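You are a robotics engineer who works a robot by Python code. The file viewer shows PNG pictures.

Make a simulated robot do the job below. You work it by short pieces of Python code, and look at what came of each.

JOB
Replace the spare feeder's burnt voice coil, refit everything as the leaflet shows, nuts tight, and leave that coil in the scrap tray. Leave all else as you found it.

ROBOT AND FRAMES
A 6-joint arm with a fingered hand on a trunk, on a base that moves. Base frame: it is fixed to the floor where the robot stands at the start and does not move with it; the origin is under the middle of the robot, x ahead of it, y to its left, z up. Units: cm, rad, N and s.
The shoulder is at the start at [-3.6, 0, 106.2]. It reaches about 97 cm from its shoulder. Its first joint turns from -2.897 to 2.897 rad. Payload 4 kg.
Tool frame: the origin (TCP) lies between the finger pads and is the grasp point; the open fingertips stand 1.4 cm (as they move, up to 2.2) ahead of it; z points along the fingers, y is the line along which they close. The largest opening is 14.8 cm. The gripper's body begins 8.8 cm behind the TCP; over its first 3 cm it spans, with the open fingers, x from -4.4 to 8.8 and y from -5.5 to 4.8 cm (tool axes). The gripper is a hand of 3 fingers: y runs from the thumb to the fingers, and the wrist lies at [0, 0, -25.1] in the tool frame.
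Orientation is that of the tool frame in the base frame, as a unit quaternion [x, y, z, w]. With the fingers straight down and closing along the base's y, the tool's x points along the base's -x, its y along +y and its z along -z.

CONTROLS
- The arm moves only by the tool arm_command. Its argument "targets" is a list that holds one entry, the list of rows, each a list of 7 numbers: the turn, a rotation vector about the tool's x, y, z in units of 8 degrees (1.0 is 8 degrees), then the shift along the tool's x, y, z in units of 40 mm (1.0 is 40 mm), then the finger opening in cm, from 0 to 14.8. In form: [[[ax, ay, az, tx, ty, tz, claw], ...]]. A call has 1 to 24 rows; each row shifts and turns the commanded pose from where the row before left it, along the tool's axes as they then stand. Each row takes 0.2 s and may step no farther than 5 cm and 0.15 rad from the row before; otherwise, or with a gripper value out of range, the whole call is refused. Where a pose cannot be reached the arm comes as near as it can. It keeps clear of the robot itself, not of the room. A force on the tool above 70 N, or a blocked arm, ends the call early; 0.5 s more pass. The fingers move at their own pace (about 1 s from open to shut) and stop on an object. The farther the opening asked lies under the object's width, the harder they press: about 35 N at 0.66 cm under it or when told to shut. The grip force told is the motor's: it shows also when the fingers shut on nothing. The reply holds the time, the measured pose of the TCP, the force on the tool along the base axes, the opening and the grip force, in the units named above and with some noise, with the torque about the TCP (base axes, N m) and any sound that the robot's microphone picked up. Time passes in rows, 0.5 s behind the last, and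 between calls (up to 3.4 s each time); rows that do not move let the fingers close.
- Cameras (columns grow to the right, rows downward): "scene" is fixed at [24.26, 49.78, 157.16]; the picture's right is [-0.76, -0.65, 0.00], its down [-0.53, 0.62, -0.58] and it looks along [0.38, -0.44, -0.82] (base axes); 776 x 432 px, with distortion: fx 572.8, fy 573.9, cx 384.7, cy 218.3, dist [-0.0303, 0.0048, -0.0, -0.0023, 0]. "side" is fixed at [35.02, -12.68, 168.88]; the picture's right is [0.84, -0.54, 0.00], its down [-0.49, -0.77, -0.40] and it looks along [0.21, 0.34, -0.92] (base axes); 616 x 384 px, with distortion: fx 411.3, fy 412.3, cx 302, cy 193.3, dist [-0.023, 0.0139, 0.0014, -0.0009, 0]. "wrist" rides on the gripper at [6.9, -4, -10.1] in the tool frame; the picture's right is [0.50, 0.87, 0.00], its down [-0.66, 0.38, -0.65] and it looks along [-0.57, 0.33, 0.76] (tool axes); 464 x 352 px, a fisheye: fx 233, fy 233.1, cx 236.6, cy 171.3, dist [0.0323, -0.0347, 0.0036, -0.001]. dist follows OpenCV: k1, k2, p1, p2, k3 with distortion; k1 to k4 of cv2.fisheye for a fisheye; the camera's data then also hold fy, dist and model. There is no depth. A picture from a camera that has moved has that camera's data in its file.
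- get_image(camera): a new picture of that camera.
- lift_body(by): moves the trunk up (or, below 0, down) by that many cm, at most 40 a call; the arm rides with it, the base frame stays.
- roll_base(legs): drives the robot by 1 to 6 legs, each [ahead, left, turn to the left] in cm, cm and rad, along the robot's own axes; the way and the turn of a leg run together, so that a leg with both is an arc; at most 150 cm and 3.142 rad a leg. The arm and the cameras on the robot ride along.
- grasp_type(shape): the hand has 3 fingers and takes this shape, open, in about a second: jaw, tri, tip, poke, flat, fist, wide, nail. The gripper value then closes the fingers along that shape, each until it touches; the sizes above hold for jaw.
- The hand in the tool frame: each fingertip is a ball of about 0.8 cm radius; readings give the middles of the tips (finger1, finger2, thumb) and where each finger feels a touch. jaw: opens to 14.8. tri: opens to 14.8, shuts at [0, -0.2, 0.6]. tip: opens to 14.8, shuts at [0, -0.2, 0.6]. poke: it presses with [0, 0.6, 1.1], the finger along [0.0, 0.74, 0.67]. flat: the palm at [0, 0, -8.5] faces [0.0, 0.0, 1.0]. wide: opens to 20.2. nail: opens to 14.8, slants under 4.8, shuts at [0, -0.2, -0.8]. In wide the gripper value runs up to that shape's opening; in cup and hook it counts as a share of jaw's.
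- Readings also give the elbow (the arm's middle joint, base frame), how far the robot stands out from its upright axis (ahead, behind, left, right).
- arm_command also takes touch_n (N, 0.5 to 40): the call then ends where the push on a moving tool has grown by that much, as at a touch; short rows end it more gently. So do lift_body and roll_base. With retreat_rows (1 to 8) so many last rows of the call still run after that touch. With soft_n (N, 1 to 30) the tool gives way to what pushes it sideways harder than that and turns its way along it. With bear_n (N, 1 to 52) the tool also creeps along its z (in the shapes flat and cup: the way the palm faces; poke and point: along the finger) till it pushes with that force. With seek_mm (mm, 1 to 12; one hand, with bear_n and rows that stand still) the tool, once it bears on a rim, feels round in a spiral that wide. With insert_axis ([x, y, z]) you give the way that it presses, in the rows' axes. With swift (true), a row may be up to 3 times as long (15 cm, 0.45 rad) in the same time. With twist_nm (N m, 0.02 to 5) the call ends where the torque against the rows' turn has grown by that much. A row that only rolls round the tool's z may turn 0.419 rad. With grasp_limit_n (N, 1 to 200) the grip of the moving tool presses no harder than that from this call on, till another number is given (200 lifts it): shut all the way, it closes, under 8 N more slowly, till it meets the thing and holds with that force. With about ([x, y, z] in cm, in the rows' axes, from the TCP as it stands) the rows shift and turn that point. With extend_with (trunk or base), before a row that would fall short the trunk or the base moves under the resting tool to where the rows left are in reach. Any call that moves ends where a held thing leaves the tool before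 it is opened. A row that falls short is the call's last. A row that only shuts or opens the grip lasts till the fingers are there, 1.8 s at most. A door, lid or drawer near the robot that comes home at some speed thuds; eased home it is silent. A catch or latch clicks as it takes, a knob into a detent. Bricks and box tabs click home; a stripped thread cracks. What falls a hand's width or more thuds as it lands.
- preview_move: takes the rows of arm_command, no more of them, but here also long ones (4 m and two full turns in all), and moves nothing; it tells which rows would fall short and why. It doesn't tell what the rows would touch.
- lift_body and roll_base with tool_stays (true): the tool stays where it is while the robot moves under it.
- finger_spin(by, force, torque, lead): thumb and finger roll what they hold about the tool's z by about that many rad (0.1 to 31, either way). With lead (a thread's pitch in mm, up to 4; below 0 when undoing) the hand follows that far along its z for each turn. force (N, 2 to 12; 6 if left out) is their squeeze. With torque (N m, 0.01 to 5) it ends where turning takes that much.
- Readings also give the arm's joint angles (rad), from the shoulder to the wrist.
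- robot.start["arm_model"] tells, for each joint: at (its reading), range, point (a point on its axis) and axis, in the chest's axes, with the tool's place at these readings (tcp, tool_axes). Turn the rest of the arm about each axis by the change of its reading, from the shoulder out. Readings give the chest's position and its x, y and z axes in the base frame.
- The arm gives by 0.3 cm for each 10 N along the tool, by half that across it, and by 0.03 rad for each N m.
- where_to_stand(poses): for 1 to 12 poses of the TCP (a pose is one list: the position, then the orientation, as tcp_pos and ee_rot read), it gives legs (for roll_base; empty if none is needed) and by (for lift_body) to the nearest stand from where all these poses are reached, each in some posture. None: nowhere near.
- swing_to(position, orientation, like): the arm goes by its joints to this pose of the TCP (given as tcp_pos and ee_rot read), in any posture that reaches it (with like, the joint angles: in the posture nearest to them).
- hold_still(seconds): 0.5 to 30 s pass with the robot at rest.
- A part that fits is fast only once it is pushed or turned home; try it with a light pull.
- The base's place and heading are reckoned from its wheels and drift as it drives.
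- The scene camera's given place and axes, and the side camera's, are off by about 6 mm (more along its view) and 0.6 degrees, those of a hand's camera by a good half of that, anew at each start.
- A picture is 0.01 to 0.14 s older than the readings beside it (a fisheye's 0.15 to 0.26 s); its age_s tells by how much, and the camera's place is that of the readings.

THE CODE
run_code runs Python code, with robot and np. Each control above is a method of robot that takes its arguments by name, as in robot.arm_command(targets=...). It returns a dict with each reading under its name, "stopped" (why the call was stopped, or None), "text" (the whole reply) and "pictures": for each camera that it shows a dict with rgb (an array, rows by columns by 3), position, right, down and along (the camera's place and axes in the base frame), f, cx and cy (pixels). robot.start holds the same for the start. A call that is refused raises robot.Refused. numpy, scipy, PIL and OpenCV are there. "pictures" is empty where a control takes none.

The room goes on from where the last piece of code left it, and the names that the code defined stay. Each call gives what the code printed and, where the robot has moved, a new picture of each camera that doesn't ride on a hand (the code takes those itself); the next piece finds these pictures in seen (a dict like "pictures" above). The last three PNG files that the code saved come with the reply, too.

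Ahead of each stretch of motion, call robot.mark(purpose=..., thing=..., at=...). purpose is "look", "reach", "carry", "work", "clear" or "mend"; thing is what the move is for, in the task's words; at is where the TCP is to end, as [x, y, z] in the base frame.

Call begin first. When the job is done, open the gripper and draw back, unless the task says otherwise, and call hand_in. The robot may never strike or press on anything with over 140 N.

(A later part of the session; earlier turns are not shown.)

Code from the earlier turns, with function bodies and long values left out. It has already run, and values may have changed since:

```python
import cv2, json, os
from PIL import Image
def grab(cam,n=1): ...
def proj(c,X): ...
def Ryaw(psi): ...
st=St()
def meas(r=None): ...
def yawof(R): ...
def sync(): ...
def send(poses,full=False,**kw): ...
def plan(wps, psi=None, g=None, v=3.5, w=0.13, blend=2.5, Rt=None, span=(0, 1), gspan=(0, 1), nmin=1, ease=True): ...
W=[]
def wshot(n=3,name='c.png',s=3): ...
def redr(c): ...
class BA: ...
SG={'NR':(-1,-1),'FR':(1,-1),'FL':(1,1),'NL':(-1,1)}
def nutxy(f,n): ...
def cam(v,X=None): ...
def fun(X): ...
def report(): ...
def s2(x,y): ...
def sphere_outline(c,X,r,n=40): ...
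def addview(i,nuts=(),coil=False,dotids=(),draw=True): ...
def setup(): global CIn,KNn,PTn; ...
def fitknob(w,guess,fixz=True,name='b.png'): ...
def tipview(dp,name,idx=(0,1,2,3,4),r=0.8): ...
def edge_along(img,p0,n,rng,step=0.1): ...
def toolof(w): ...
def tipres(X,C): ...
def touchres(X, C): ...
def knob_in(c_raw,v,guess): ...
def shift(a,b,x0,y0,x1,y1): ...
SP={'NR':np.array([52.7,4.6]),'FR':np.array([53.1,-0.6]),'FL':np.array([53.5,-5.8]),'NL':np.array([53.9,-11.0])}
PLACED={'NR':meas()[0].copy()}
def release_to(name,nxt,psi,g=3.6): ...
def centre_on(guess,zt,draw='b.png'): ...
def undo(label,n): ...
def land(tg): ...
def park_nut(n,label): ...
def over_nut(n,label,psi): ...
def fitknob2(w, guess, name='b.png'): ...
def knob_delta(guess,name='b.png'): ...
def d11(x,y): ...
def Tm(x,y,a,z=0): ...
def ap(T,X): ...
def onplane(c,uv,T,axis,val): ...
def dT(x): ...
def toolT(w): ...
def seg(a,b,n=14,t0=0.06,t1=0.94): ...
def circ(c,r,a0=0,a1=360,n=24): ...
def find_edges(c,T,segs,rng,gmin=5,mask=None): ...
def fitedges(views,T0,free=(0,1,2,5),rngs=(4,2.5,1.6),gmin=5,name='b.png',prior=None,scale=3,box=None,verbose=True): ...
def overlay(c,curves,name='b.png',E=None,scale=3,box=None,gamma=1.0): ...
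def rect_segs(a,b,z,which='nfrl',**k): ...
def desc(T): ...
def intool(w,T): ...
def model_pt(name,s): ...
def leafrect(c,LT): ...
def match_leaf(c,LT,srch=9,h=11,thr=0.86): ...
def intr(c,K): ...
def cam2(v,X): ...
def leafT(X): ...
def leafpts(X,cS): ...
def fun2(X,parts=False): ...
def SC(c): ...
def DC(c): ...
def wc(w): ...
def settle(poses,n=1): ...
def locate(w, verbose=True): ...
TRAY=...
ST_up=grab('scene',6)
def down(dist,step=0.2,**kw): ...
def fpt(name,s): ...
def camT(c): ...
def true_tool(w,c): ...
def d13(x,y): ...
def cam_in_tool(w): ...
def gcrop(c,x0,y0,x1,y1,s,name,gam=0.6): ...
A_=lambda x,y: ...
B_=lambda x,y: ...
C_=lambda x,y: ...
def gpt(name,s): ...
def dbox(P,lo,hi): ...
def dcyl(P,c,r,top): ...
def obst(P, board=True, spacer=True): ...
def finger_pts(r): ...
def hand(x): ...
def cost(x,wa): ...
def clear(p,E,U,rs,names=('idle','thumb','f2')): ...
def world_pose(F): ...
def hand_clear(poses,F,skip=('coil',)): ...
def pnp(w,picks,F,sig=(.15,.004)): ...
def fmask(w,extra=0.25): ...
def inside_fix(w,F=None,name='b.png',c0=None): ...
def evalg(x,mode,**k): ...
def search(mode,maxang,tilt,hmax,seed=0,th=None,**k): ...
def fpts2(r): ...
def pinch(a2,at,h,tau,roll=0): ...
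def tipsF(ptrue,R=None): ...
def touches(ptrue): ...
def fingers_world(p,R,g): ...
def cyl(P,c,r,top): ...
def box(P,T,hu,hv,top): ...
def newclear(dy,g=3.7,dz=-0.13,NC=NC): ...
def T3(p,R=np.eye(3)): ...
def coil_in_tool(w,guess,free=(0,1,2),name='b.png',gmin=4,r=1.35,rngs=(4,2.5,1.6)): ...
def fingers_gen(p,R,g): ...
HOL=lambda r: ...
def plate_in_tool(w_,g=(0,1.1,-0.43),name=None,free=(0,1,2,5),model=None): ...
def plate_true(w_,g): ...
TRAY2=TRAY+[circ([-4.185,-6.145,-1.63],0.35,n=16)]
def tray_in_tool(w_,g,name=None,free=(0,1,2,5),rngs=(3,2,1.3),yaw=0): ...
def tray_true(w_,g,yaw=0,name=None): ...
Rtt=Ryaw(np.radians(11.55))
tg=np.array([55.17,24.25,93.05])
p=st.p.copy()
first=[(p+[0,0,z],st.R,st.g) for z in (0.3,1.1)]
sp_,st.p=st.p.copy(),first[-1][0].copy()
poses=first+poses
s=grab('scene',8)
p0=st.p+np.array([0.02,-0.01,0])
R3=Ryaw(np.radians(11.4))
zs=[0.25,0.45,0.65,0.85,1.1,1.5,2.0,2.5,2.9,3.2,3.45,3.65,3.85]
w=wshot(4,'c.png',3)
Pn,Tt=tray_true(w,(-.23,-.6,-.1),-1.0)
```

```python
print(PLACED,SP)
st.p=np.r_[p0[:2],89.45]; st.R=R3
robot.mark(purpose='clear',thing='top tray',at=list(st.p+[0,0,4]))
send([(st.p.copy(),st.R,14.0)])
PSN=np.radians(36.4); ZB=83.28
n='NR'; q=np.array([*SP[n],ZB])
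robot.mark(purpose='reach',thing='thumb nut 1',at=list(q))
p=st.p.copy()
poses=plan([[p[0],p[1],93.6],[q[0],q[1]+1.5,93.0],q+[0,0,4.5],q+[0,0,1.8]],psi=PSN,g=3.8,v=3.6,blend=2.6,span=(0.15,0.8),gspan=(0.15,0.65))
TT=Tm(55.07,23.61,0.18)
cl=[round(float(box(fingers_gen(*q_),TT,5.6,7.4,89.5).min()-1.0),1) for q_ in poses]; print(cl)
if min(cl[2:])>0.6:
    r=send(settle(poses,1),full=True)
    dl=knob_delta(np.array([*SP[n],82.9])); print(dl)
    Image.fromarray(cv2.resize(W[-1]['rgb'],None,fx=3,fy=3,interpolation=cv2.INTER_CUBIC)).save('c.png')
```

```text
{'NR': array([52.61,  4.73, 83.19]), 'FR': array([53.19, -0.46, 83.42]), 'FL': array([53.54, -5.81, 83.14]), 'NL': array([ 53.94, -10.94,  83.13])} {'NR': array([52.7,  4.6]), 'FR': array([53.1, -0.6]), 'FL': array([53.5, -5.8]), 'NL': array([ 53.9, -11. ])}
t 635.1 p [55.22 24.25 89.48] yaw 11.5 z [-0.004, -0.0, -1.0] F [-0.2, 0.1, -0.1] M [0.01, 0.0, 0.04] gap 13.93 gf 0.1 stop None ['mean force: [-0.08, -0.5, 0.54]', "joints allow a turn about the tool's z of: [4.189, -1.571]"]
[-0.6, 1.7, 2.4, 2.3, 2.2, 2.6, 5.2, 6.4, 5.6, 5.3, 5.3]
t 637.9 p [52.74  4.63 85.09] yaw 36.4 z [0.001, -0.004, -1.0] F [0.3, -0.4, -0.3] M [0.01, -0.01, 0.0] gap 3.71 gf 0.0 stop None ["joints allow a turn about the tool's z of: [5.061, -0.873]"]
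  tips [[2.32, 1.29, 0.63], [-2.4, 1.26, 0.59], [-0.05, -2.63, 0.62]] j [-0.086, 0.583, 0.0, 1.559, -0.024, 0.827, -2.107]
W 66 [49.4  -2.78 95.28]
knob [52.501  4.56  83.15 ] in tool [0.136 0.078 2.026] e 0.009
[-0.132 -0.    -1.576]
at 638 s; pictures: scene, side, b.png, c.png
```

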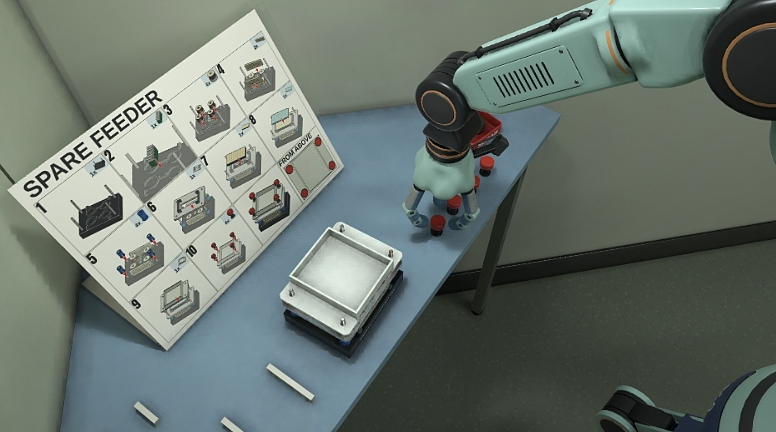

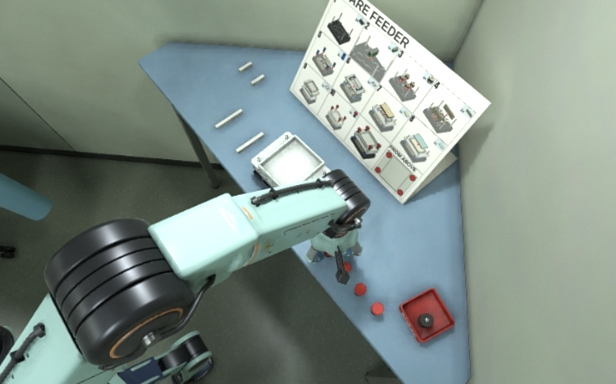

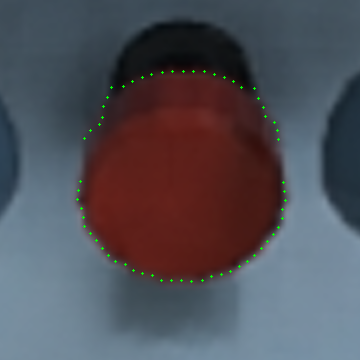

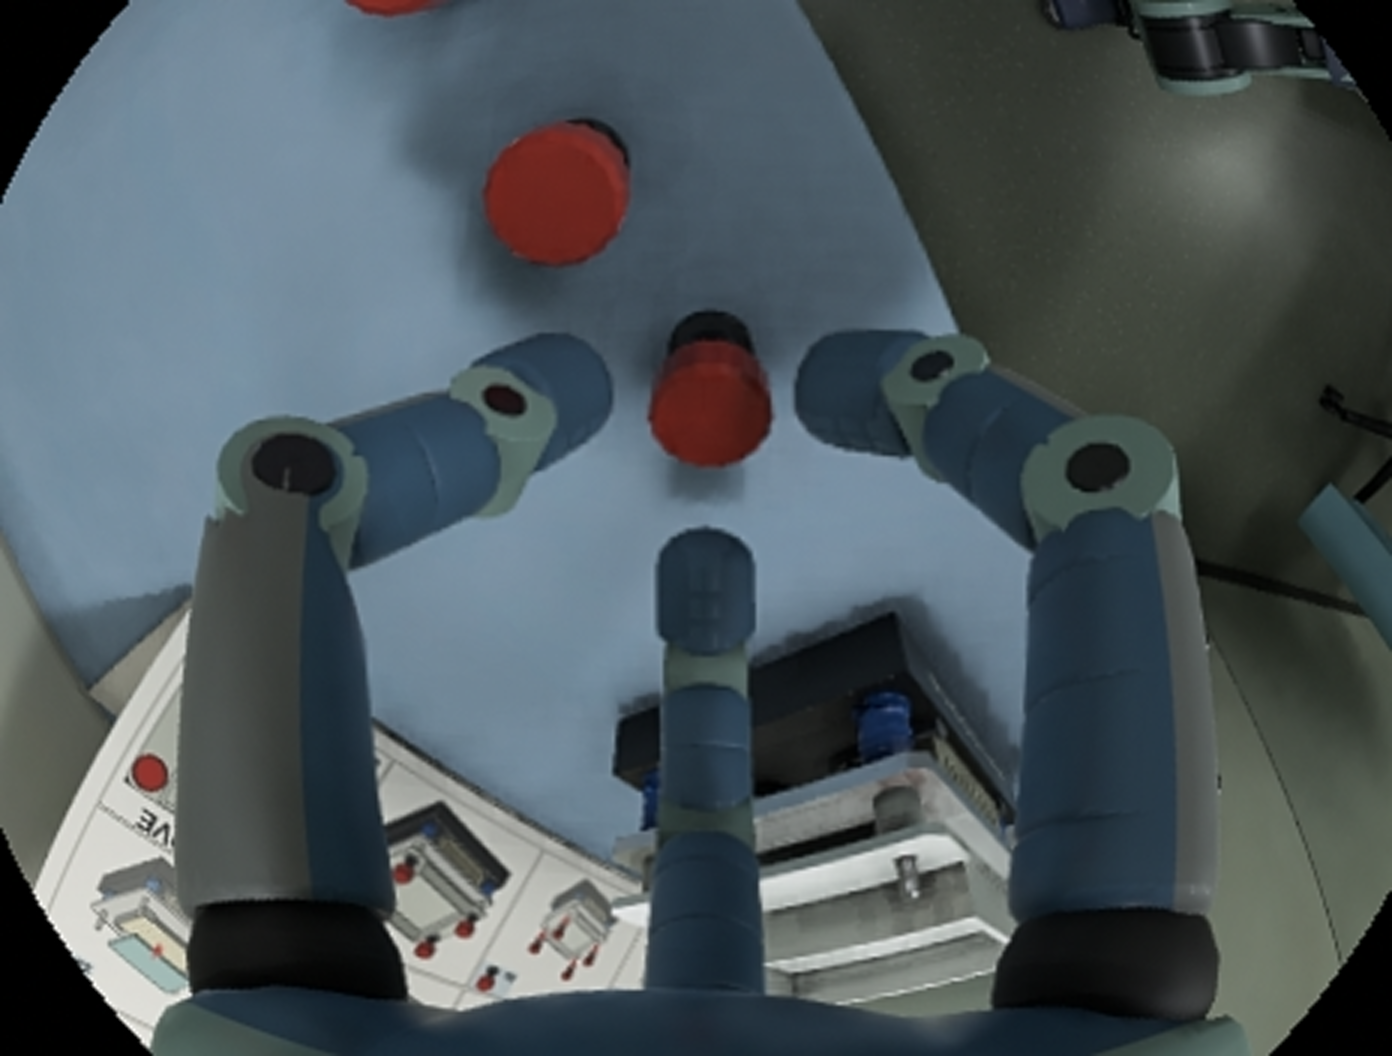

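```python
S_tray=grab('scene',8); D_tray=grab('side',8)
HOLT=[circ([a*4.185,b*6.145,-1.63],0.35,n=12) for a in (-1,1) for b in (-1,1)]
Tsc=fitedges([(SC(S_tray),TRAY),(DC(D_tray),TRAY)],Tm(55.07,23.61,0.18,89.5),free=(0,1,2,5),rngs=(2,1.5,1.2),gmin=8,name=None); print(desc(Tsc))
ROD={k:ap(Tm(55.06,23.62,0.18),np.array([a*4.185,b*6.145,88.8])) for k,(a,b) in SG.items()}; print(ROD)
overlay(SC(S_tray),[circ(v,0.25,n=10)[0] for v in ROD.values()],'a.png')
q=np.array([st.p[0]-0.11,st.p[1]+0.06,83.32])
r=send(plan([q+[0,0,1.0],q],v=0.7,blend=0.5,ease=False),touch_n=4)
if not r['stopped']:
    r=send(settle([(q,st.R,0.0)],2),grasp_limit_n=8,full=True)
    dl=knob_delta(np.array([*q[:2],82.9])); print(dl)
    Image.fromarray(cv2.resize(W[-1]['rgb'],None,fx=3,fy=3,interpolation=cv2.INTER_CUBIC)).save('c.png')
```

```text
seg res [(0, 14, 0.2), (1, 14, 0.09), (2, 14, 0.32), (3, 14, -0.16), (4, 14, -0.2), (5, 14, 0.23), (6, 14, -0.67)]
  seg res [(0, 14, -0.8), (1, 14, -0.4), (2, 11, 0.63), (3, 14, 0.23), (4, 14, 0.2), (5, 9, -0.37), (6, 14, -0.07)]
pos [55.01 23.65 89.55] yaw 10.42 pitch 0.00 roll 0.00
{'NR': array([52.043, 16.825, 88.8  ]), 'FR': array([60.278, 18.324, 88.8  ]), 'FL': array([58.077, 30.415, 88.8  ]), 'NL': array([49.842, 28.916, 88.8  ])}
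t 639.1 p [52.52  4.72 83.45] yaw 36.4 z [0.001, -0.004, -1.0] F [-0.2, -0.8, 0.1] M [0.0, 0.0, -0.02] gap 3.72 gf 0.1 stop None ["joints allow a turn about the tool's z of: [5.061, -0.873]"]
t 640.7 p [52.54  4.74 83.42] yaw 36.4 z [0.001, -0.004, -1.0] F [-0.4, 0.2, 0.7] M [-0.01, 0.01, 0.01] gap 2.13 gf 7.9 stop None ['mean force: [-0.18, -0.15, 0.04]', 'touch: [[1.1, 0.57, 0.63], [-0.96, 0.58, 0.61], [0.0, -1.28, 0.51]]', "joints allow a turn about the tool's z of: [5.061, -0.873]"]
  tips [[1.51, 0.96, 0.6], [-1.47, 0.76, 0.62], [-0.02, -1.81, 0.57]] j [-0.086, 0.609, 0.0, 1.567, -0.024, 0.791, -2.103]
W 67 [49.33 -2.63 93.56]
knob [52.503  4.597 83.223] in tool [ 0.148 -0.062  0.233] e 0.014
[-0.058 -0.12   0.217]
at 641 s; pictures: scene, side, a.png, b.png, c.png
```

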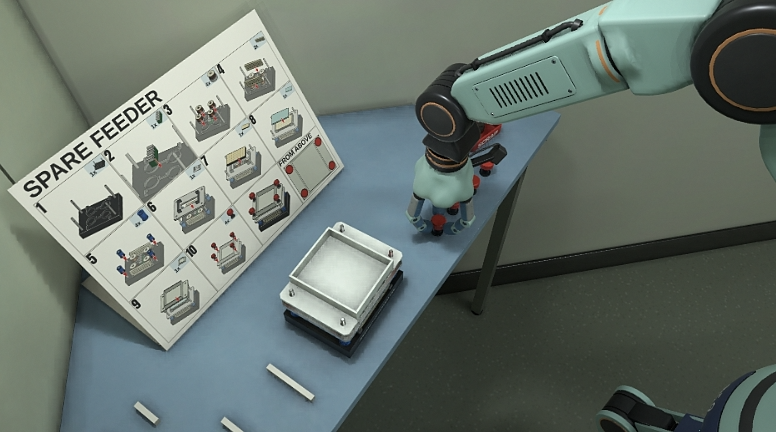

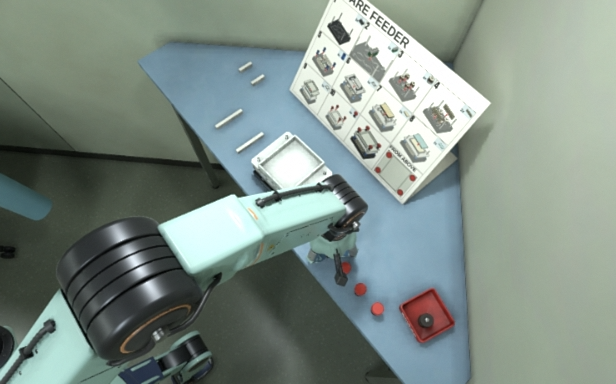

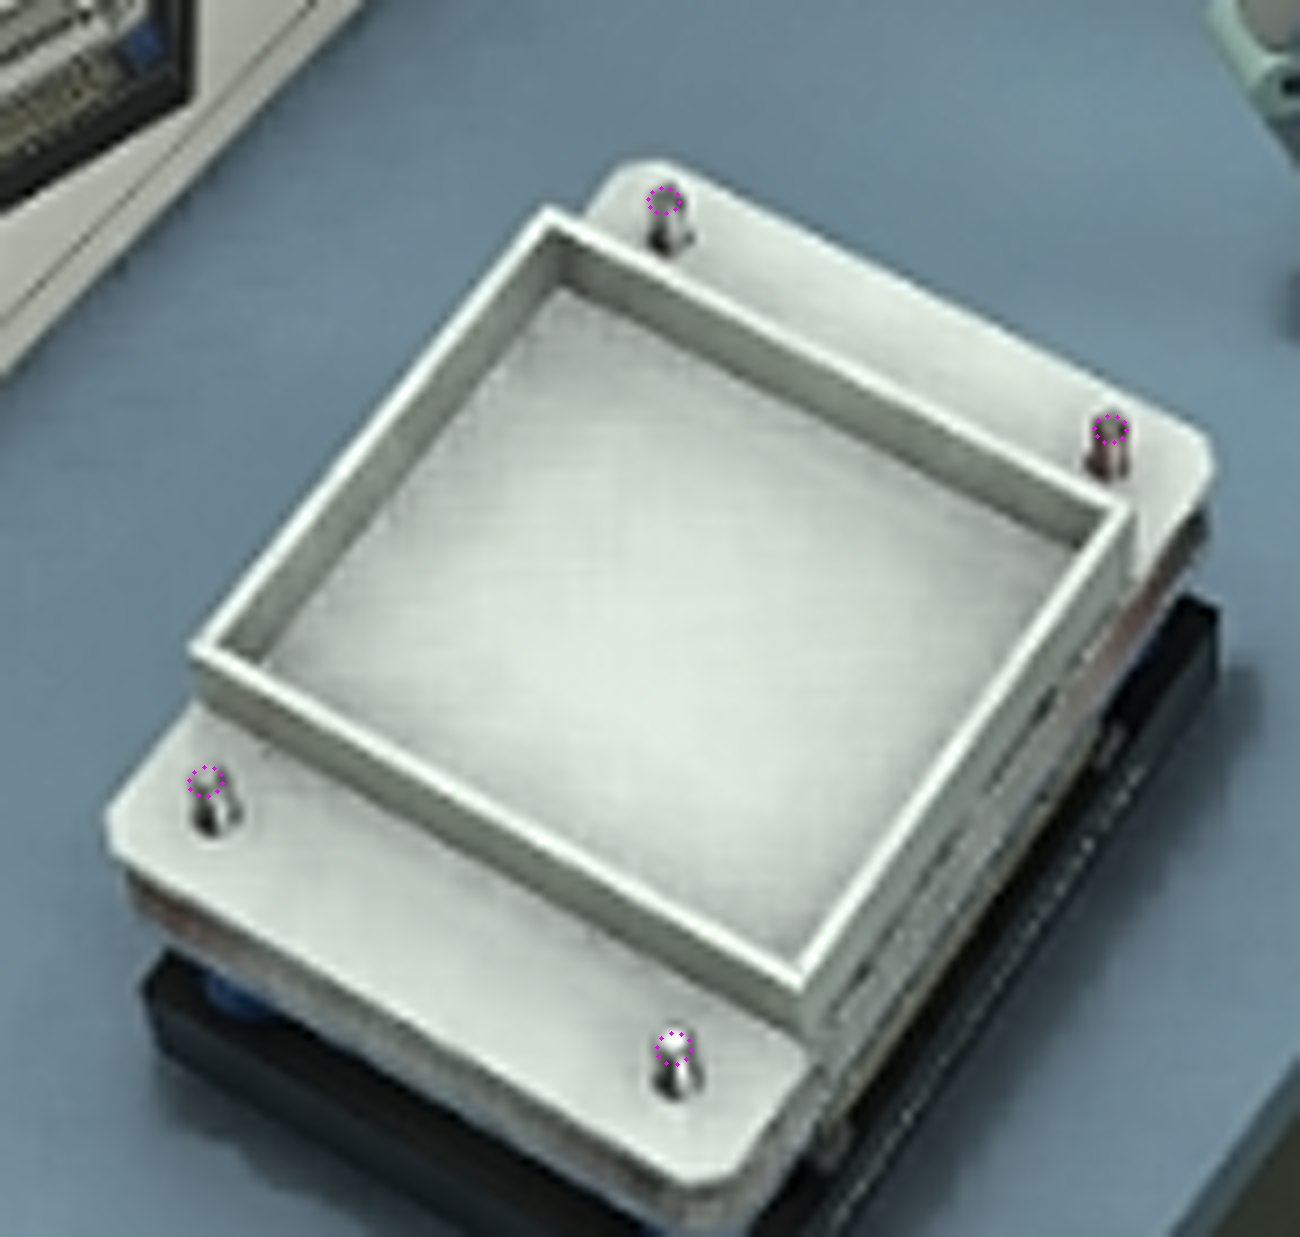

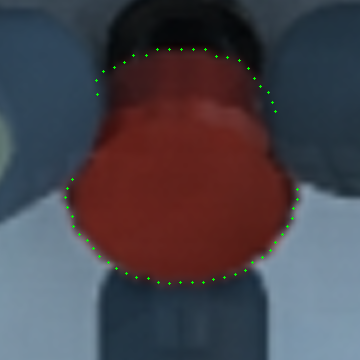

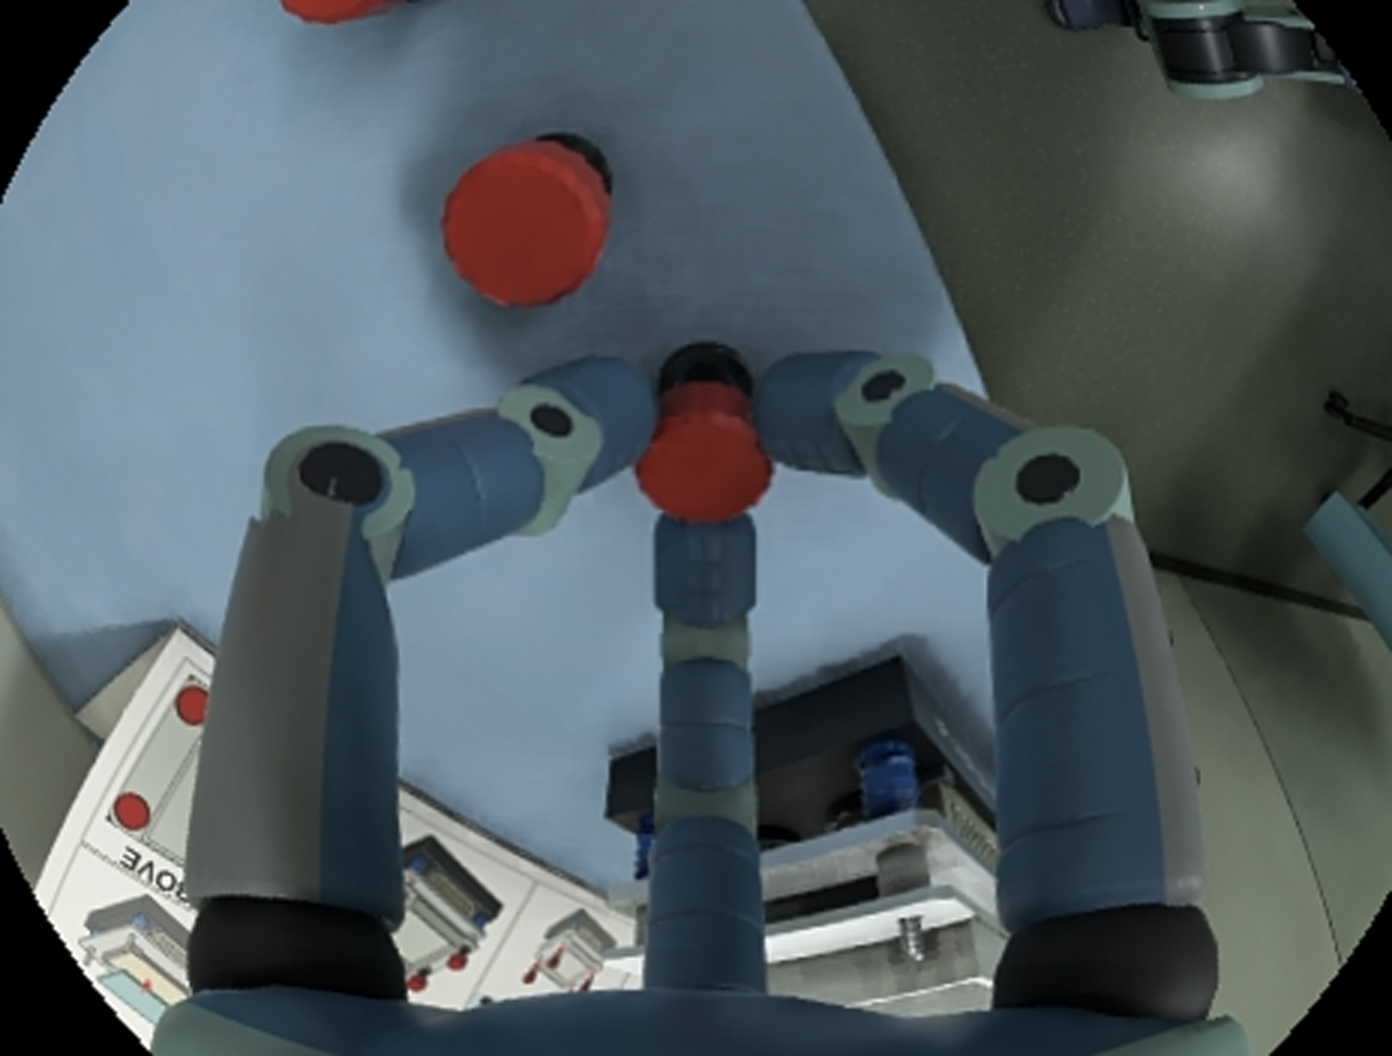

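```python
W_nut0=W[-1]
def nut_to_rod(n,label,dxy=(0,0),z=92.65):
    t=np.array([ROD[n][0]+dxy[0],ROD[n][1]+dxy[1],z]); robot.mark(purpose='carry',thing=label,at=[t[0],t[1],91.7])
    p=st.p.copy()
    wps=[[p[0],p[1],88.0],[p[0]+(t[0]-p[0])*0.3,min(p[1]+9,11),94.6],[t[0],t[1],94.8],t] if p[1]<2 else [[p[0],p[1],94.4],[t[0],t[1],94.6],t]
    poses=plan(wps,v=3.4,blend=2.6)
    cl=min(float(box(np.array([q_[0]-[0,0,3.4]]),TT,5.6,7.4,89.5)[0]) for q_ in poses[:-2]); print(len(poses),'nut over tray',round(cl,2))
    return send(settle(poses,1),full=True)
r=nut_to_rod('NR','thumb nut 1')
w=wshot(6,'c.png',3); s=grab('scene',8)
def look_nut(w,s,n):
    c=locate(w); Tt=true_tool(w,c); print('true tool',desc(Tt))
    p=Tt[:3,3]; ax=Tt[:3,2]
    cur=[circ(ROD[n],0.25,n=16)[0],circ(ROD[n]-[0,0,0.93],0.35,n=16)[0],circ(p-3.4*ax,0.9,n=32)[0],circ(p-0.4*ax,1.19,n=32)[0]]
    i1=overlay(c,cur,None,box=(200,85,272,180),scale=8,gamma=0.6)
    x,y=proj(SC(s),ROD[n]).astype(int)
    i2=overlay(SC(s),cur,None,box=(x-20,y-27,x+20,y+11),scale=20,gamma=0.7)
    Image.fromarray(np.hstack([i1,i2])).save('b.png'); return c,Tt
c,Tt=look_nut(w,s,'NR')
```

```text
9 nut over tray 1.74
t 643.0 p [52.08 16.92 92.94] yaw 36.4 z [0.001, -0.004, -1.0] F [-0.1, -0.5, 0.3] M [-0.04, 0.0, -0.01] gap 2.13 gf 7.8 stop None ['touch: [[1.14, 0.65, 0.67], [-1.04, 0.58, 0.57], [0.0, -1.35, 0.51]]', "joints allow a turn about the tool's z of: [4.887, -1.047]"]
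  tips [[1.51, 0.96, 0.6], [-1.47, 0.76, 0.62], [-0.02, -1.81, 0.57]] j [-0.312, 0.522, 0.0, 1.435, -0.066, 1.021, -1.862]
W 68 [ 48.77   9.62 102.88]
leaflet 41 shift [0.014 0.012 0.059] [ 0.    -0.001 -0.002]
true tool pos [52.05 16.99 92.84] yaw 36.38 pitch 0.01 roll -0.32
at 643 s; pictures: scene, side, c.png, b.png
```

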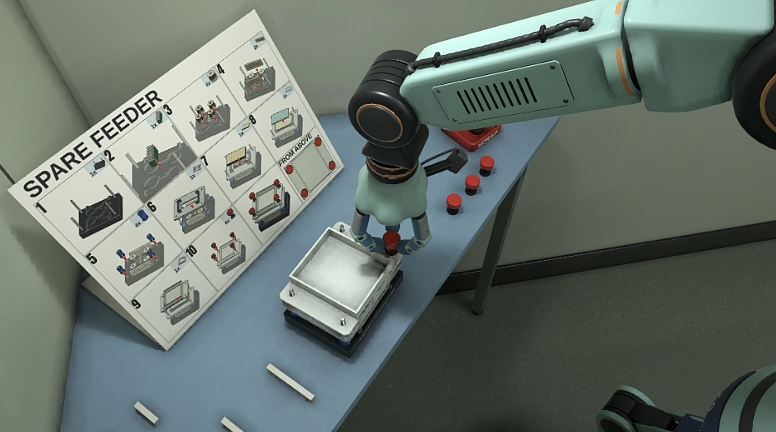

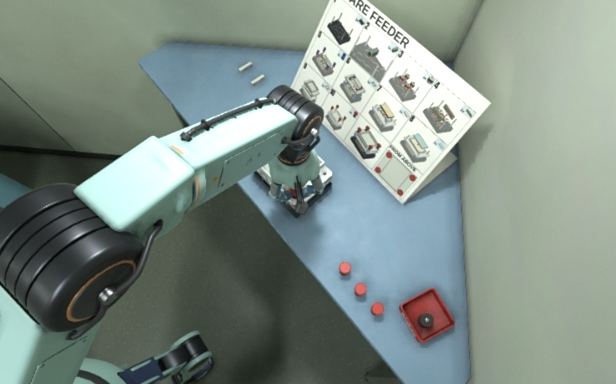

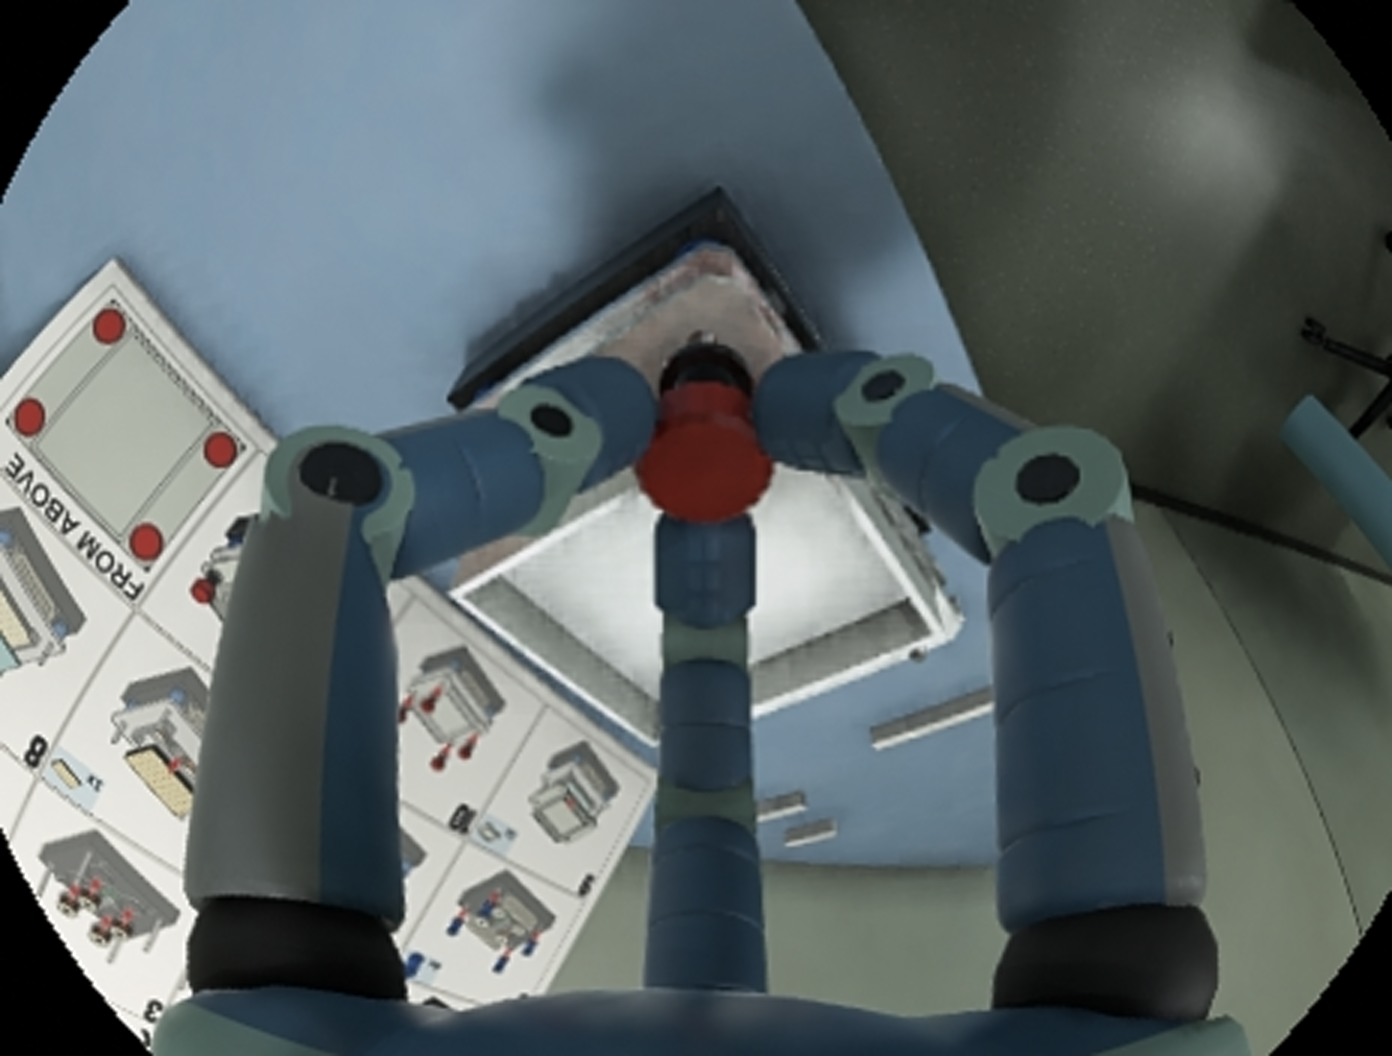

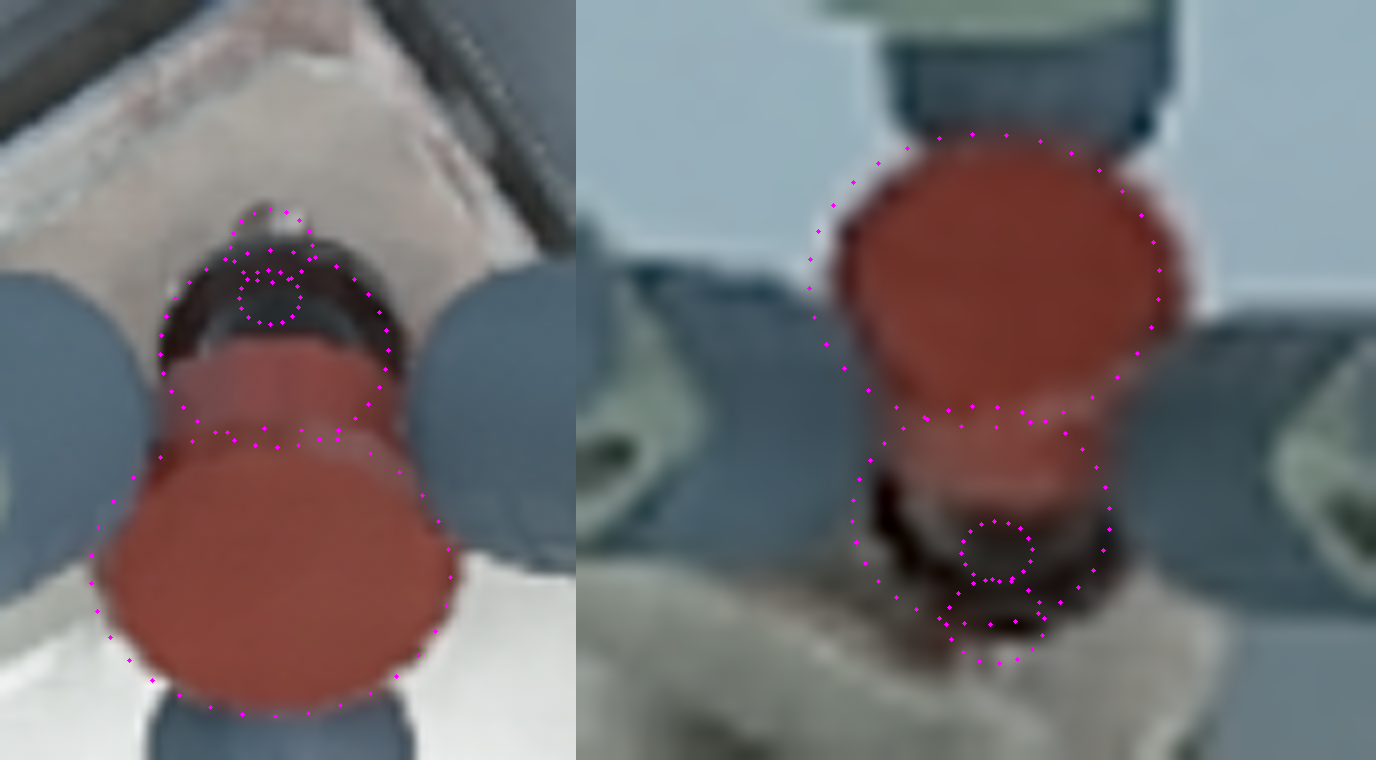

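```python
def set_on(dxy,zs=(0.25,0.45,0.65,0.85,1.05,1.25,1.45)):
    p0=st.p+np.array([dxy[0],dxy[1],0]); R_=st.R.copy()
    r=send([(p0-[0,0,z],R_,st.g) for z in zs],touch_n=3,full=True)
    if r['stopped']: st.p=np.r_[p0[:2],meas()[0][2]-0.1]; st.R=R_
    return r
r=set_on((0.06,-0.06))
w=wshot(6,None); s=grab('scene',8); c,Tt=look_nut(w,s,'NR')
```

```text
t 645.3 p [52.11 16.91 91.62] yaw 36.4 z [0.001, -0.004, -1.0] F [-0.7, 1.5, 2.8] M [0.01, -0.01, 0.0] gap 2.14 gf 7.5 stop stopped in row 7: the force on the tool changed by as much as was asked; the commanded pose now lies on the row's line, as far along as the tool got ['touch: [[1.09, 0.67, 0.6], [-1.04, 0.57, 0.62], [0.03, -1.3, 0.51]]', "joints allow a turn about the tool's z of: [4.887, -1.047]", "stopped in row 7: the force on the tool changed by as much as was asked; the commanded pose now lies on the row's line, as far along as the tool got"]
  tips [[1.51, 0.96, 0.6], [-1.47, 0.76, 0.62], [-0.03, -1.76, 0.5]] j [-0.309, 0.539, 0.0, 1.442, -0.066, 0.995, -1.866]
W 69 [ 48.92   9.51 101.61]
leaflet 38 shift [-0.105  0.005 -0.026] [-0.002 -0.    -0.   ]
true tool pos [52.08 16.89 91.49] yaw 36.36 pitch -0.02 roll -0.18
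at 645 s; pictures: scene, side, b.png
```

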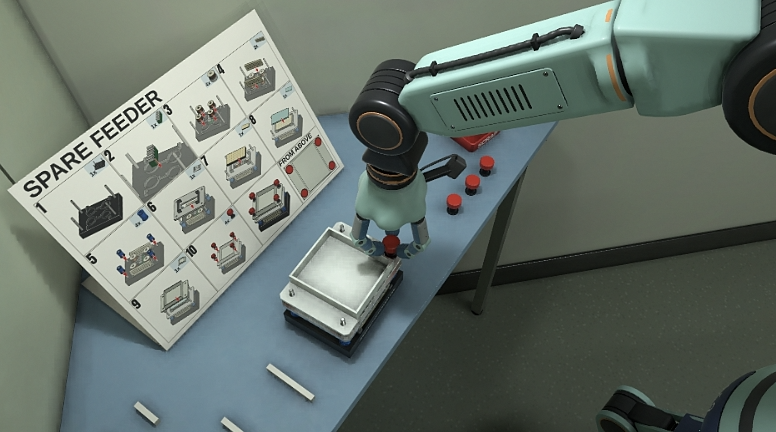

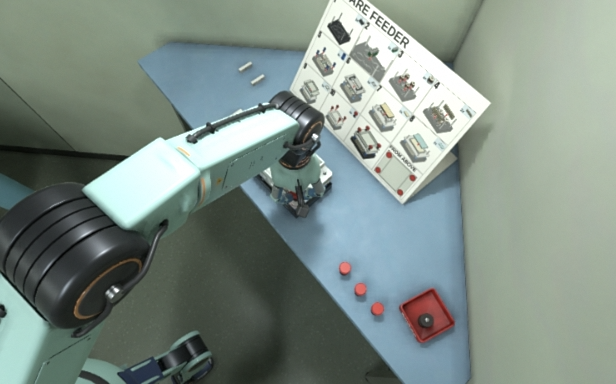

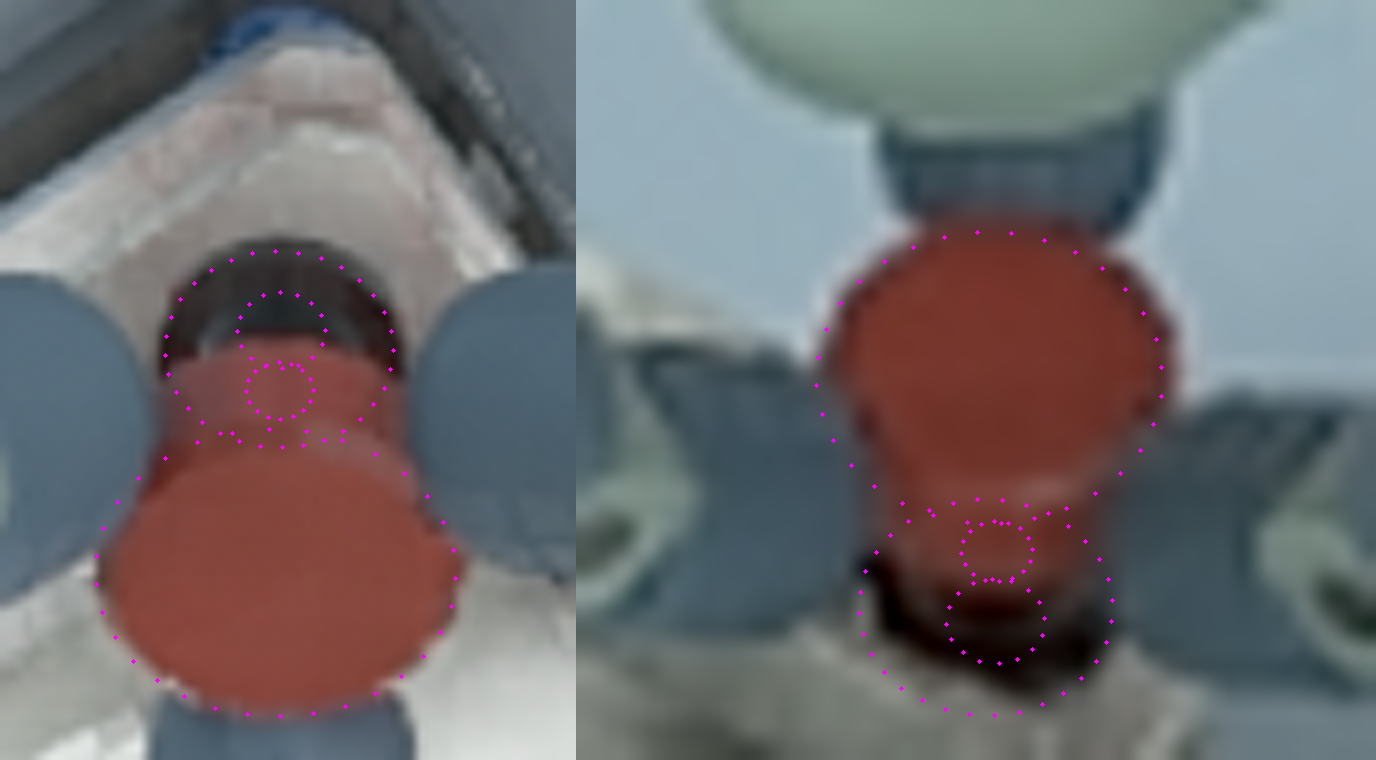

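```python
robot.mark(purpose='work',thing='thumb nut 1',at=[*ROD['NR'][:2],91.2])
r=robot.finger_spin(by=31,force=8,lead=0.8,torque=0.25); st.last=r; sync(); print(r['text'])
w=wshot(6,'c.png'); s=grab('scene',8); c,Tt=look_nut(w,s,'NR')
```

```text
time_s: 715.4
tcp_pos: [52.08, 16.84, 91.07]
ee_rot: [0.966, -0.26, -0.004, -0.009]
ft_force: [0.0, -0.3, -0.4]
mean force: [-0.29, 0.16, 0.44]
moment: [-0.02, 0.02, -0.01]
finger_gap: 2.93
grasp_force: 0.1
shape: tip
fingertips: [[2.01, 1.24, 0.59], [-1.88, 1.17, 0.54], [0.01, -2.24, 0.6]]
joint angles: [-0.297, 0.546, 0.0, 1.443, -0.035, 0.988, 2.407]
elbow: [22.86, 6.56, 131.97]
trunk travel left (down, up): [-21.4, 10.3]
robot x, y, heading: [0.01, 0.22, 0.007]
stands out: [63.1, 30.5, 35.2, 26.0]
chest position: [-6.54, -0.03, 106.76]
chest axes: [[0.9848, 0.0, -0.1735], [0.0, 1.0, 0.0], [0.1735, 0.0, 0.9848]]
fingers rolled: 20.368
strokes: 8
W 70 [ 60.2   16.55 101.1 ]
leaflet: too few 0
true tool pos [52.09 16.77 91.05] yaw 149.88 pitch -0.71 roll -0.88
at 715 s; pictures: scene, side, c.png, b.png
```

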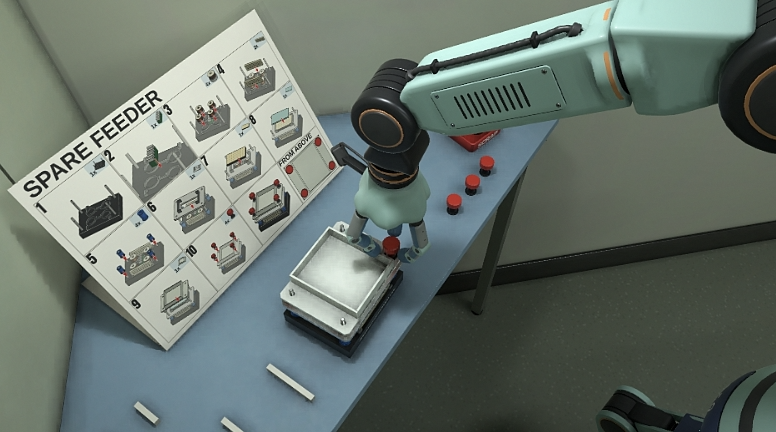

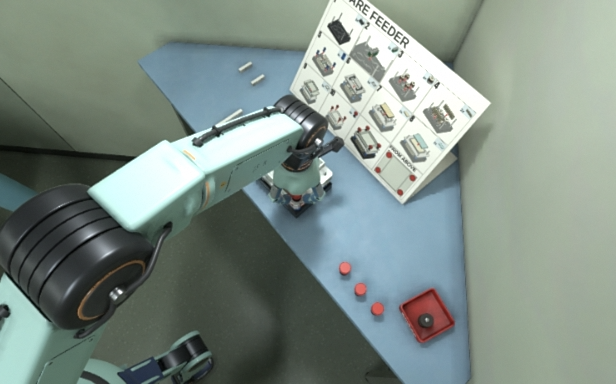

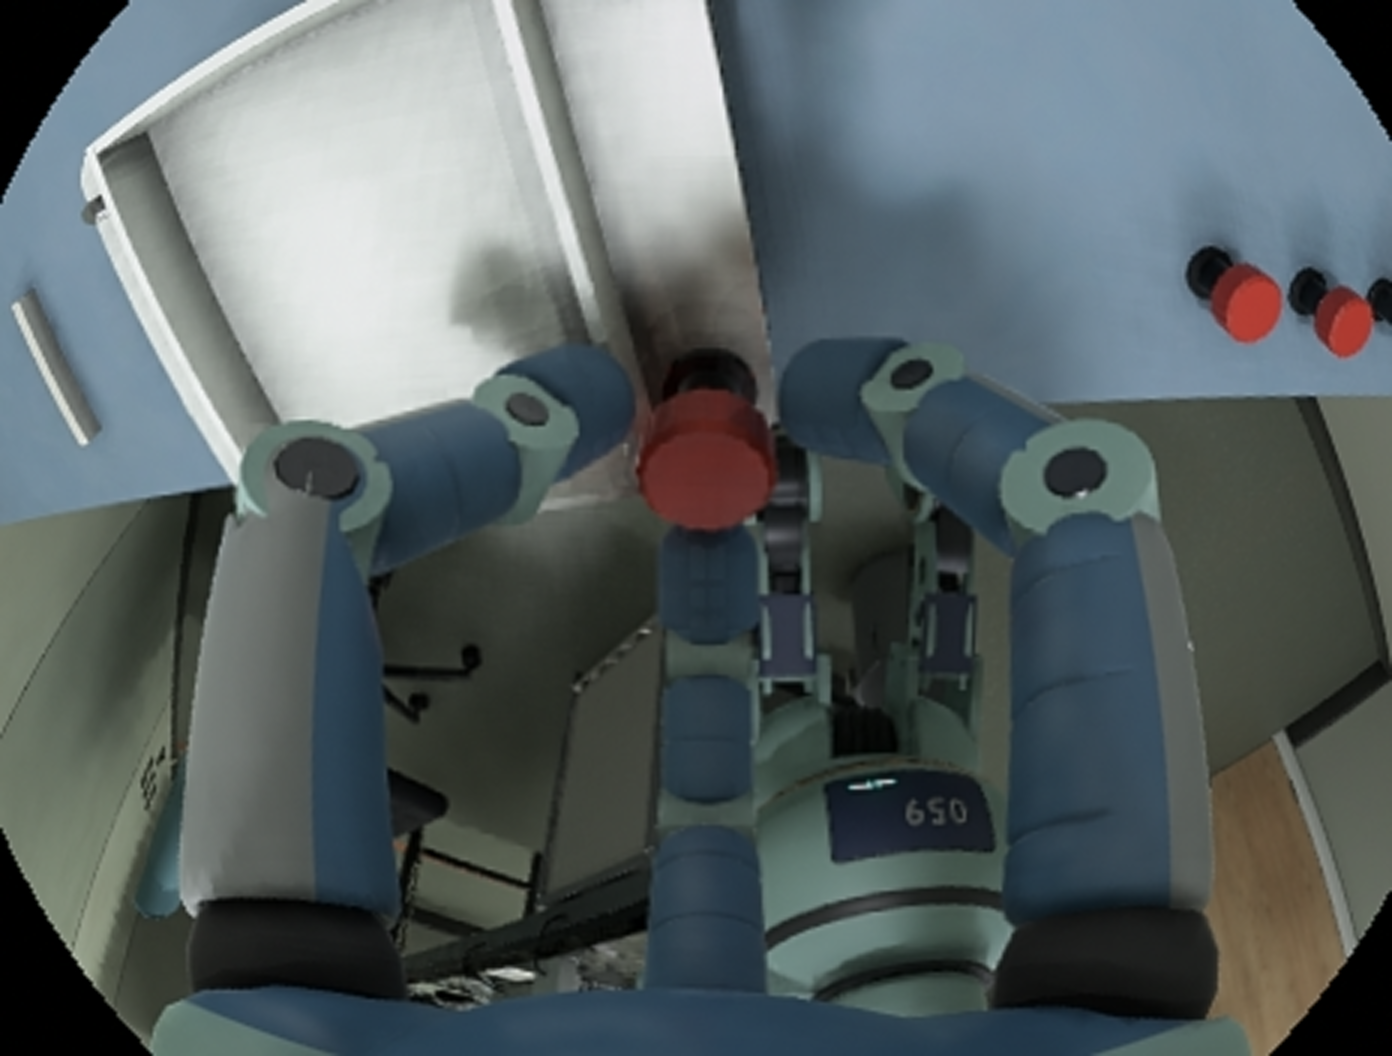

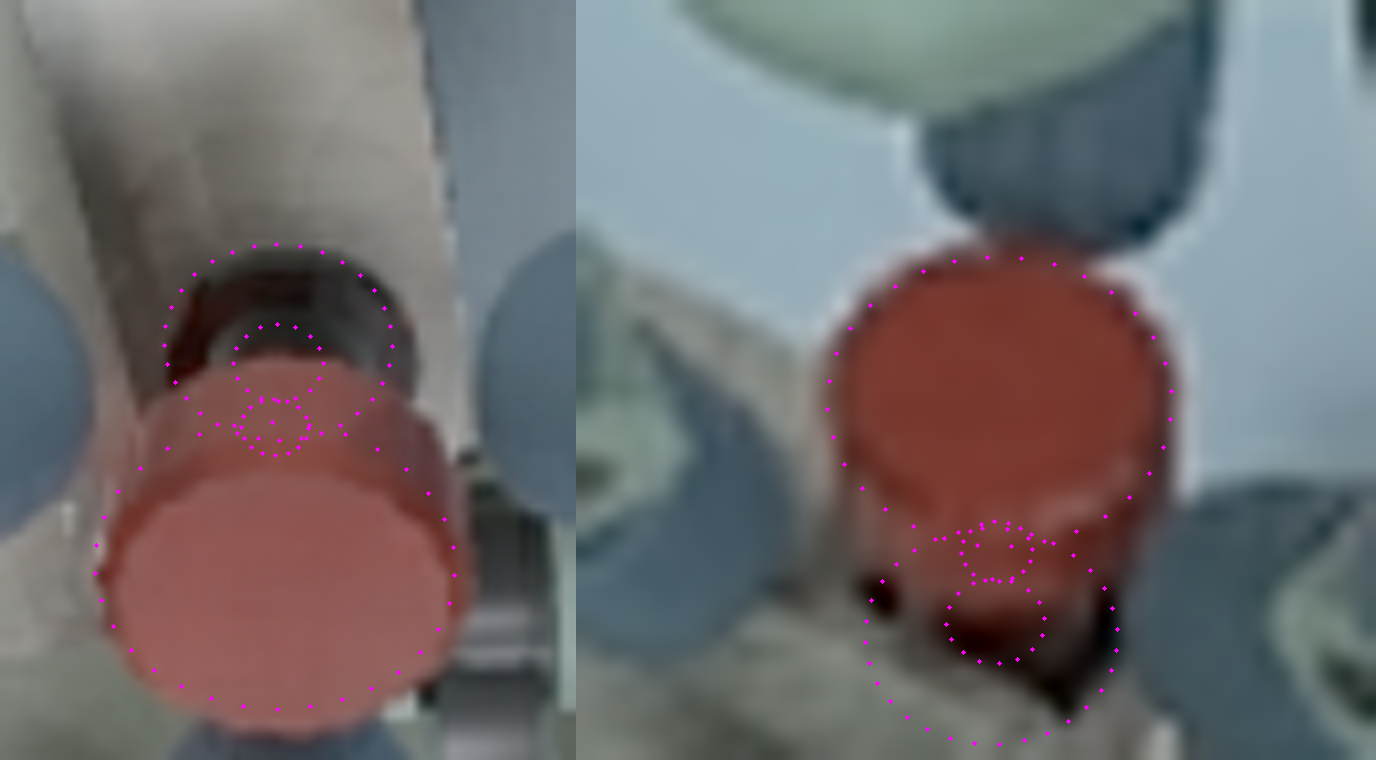

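```python
def relevel(up,dxy=(0,0)):
    p,R=meas(); pw_=(toolof(W[-1])[0]+p)/2
    return send([(pw_+[dxy[0],dxy[1],up],Ryaw(yawof(R)),3.0)])
X,k,e=fitknob2(w,np.array([*ROD['NR'][:2],90.9]),None); print(X,k,e)
relevel(0.3)
r=robot.finger_spin(by=31,force=8,lead=0.5,torque=0.25); st.last=r; sync(); print(r['text']); print(r['stopped'])
w=wshot(6,'c.png'); s=grab('scene',8); c,Tt=look_nut(w,s,'NR')
```

```text
[52.184 16.707 91.007] [0.113 0.002 0.038] 0.0157745725646193
t 716.0 p [52.36 16.7  91.47] yaw 149.4 z [-0.007, -0.004, -1.0] F [-0.6, 0.2, -0.2] M [-0.02, 0.01, -0.03] gap 2.94 gf 0.0 stop None ["joints allow a turn about the tool's z of: [0.524, -5.411]"]
time_s: 769.5
tcp_pos: [52.1, 16.56, 91.16]
ee_rot: [0.899, 0.438, -0.007, -0.001]
ft_force: [-0.9, 0.7, 0.7]
mean force: [0.26, 0.37, 0.07]
moment: [-0.01, -0.03, -0.01]
finger_gap: 3.0
grasp_force: 0.0
shape: tip
fingertips: [[1.96, 0.89, 0.48], [-1.77, 1.28, 0.45], [0.03, -2.14, 0.53]]
joint angles: [-0.302, 0.552, 0.0, 1.431, -0.061, 1.011, 0.997]
elbow: [22.99, 6.77, 131.57]
trunk travel left (down, up): [-21.4, 10.3]
robot x, y, heading: [0.01, 0.22, 0.007]
stands out: [58.3, 30.5, 35.2, 26.0]
chest position: [-6.54, -0.03, 106.76]
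chest axes: [[0.9848, 0.0, -0.1735], [0.0, 1.0, 0.0], [0.1735, 0.0, 0.9848]]
fingers rolled: 7.837
strokes: 6
stopped: the twist at the wrist rose to the torque asked for
the twist at the wrist rose to the torque asked for
W 71 [ 53.38  24.29 101.13]
leaflet: too few 3
true tool pos [52.11 16.24 91.1 ] yaw -128.05 pitch -0.67 roll -0.45
at 769 s; pictures: scene, side, c.png, b.png
```

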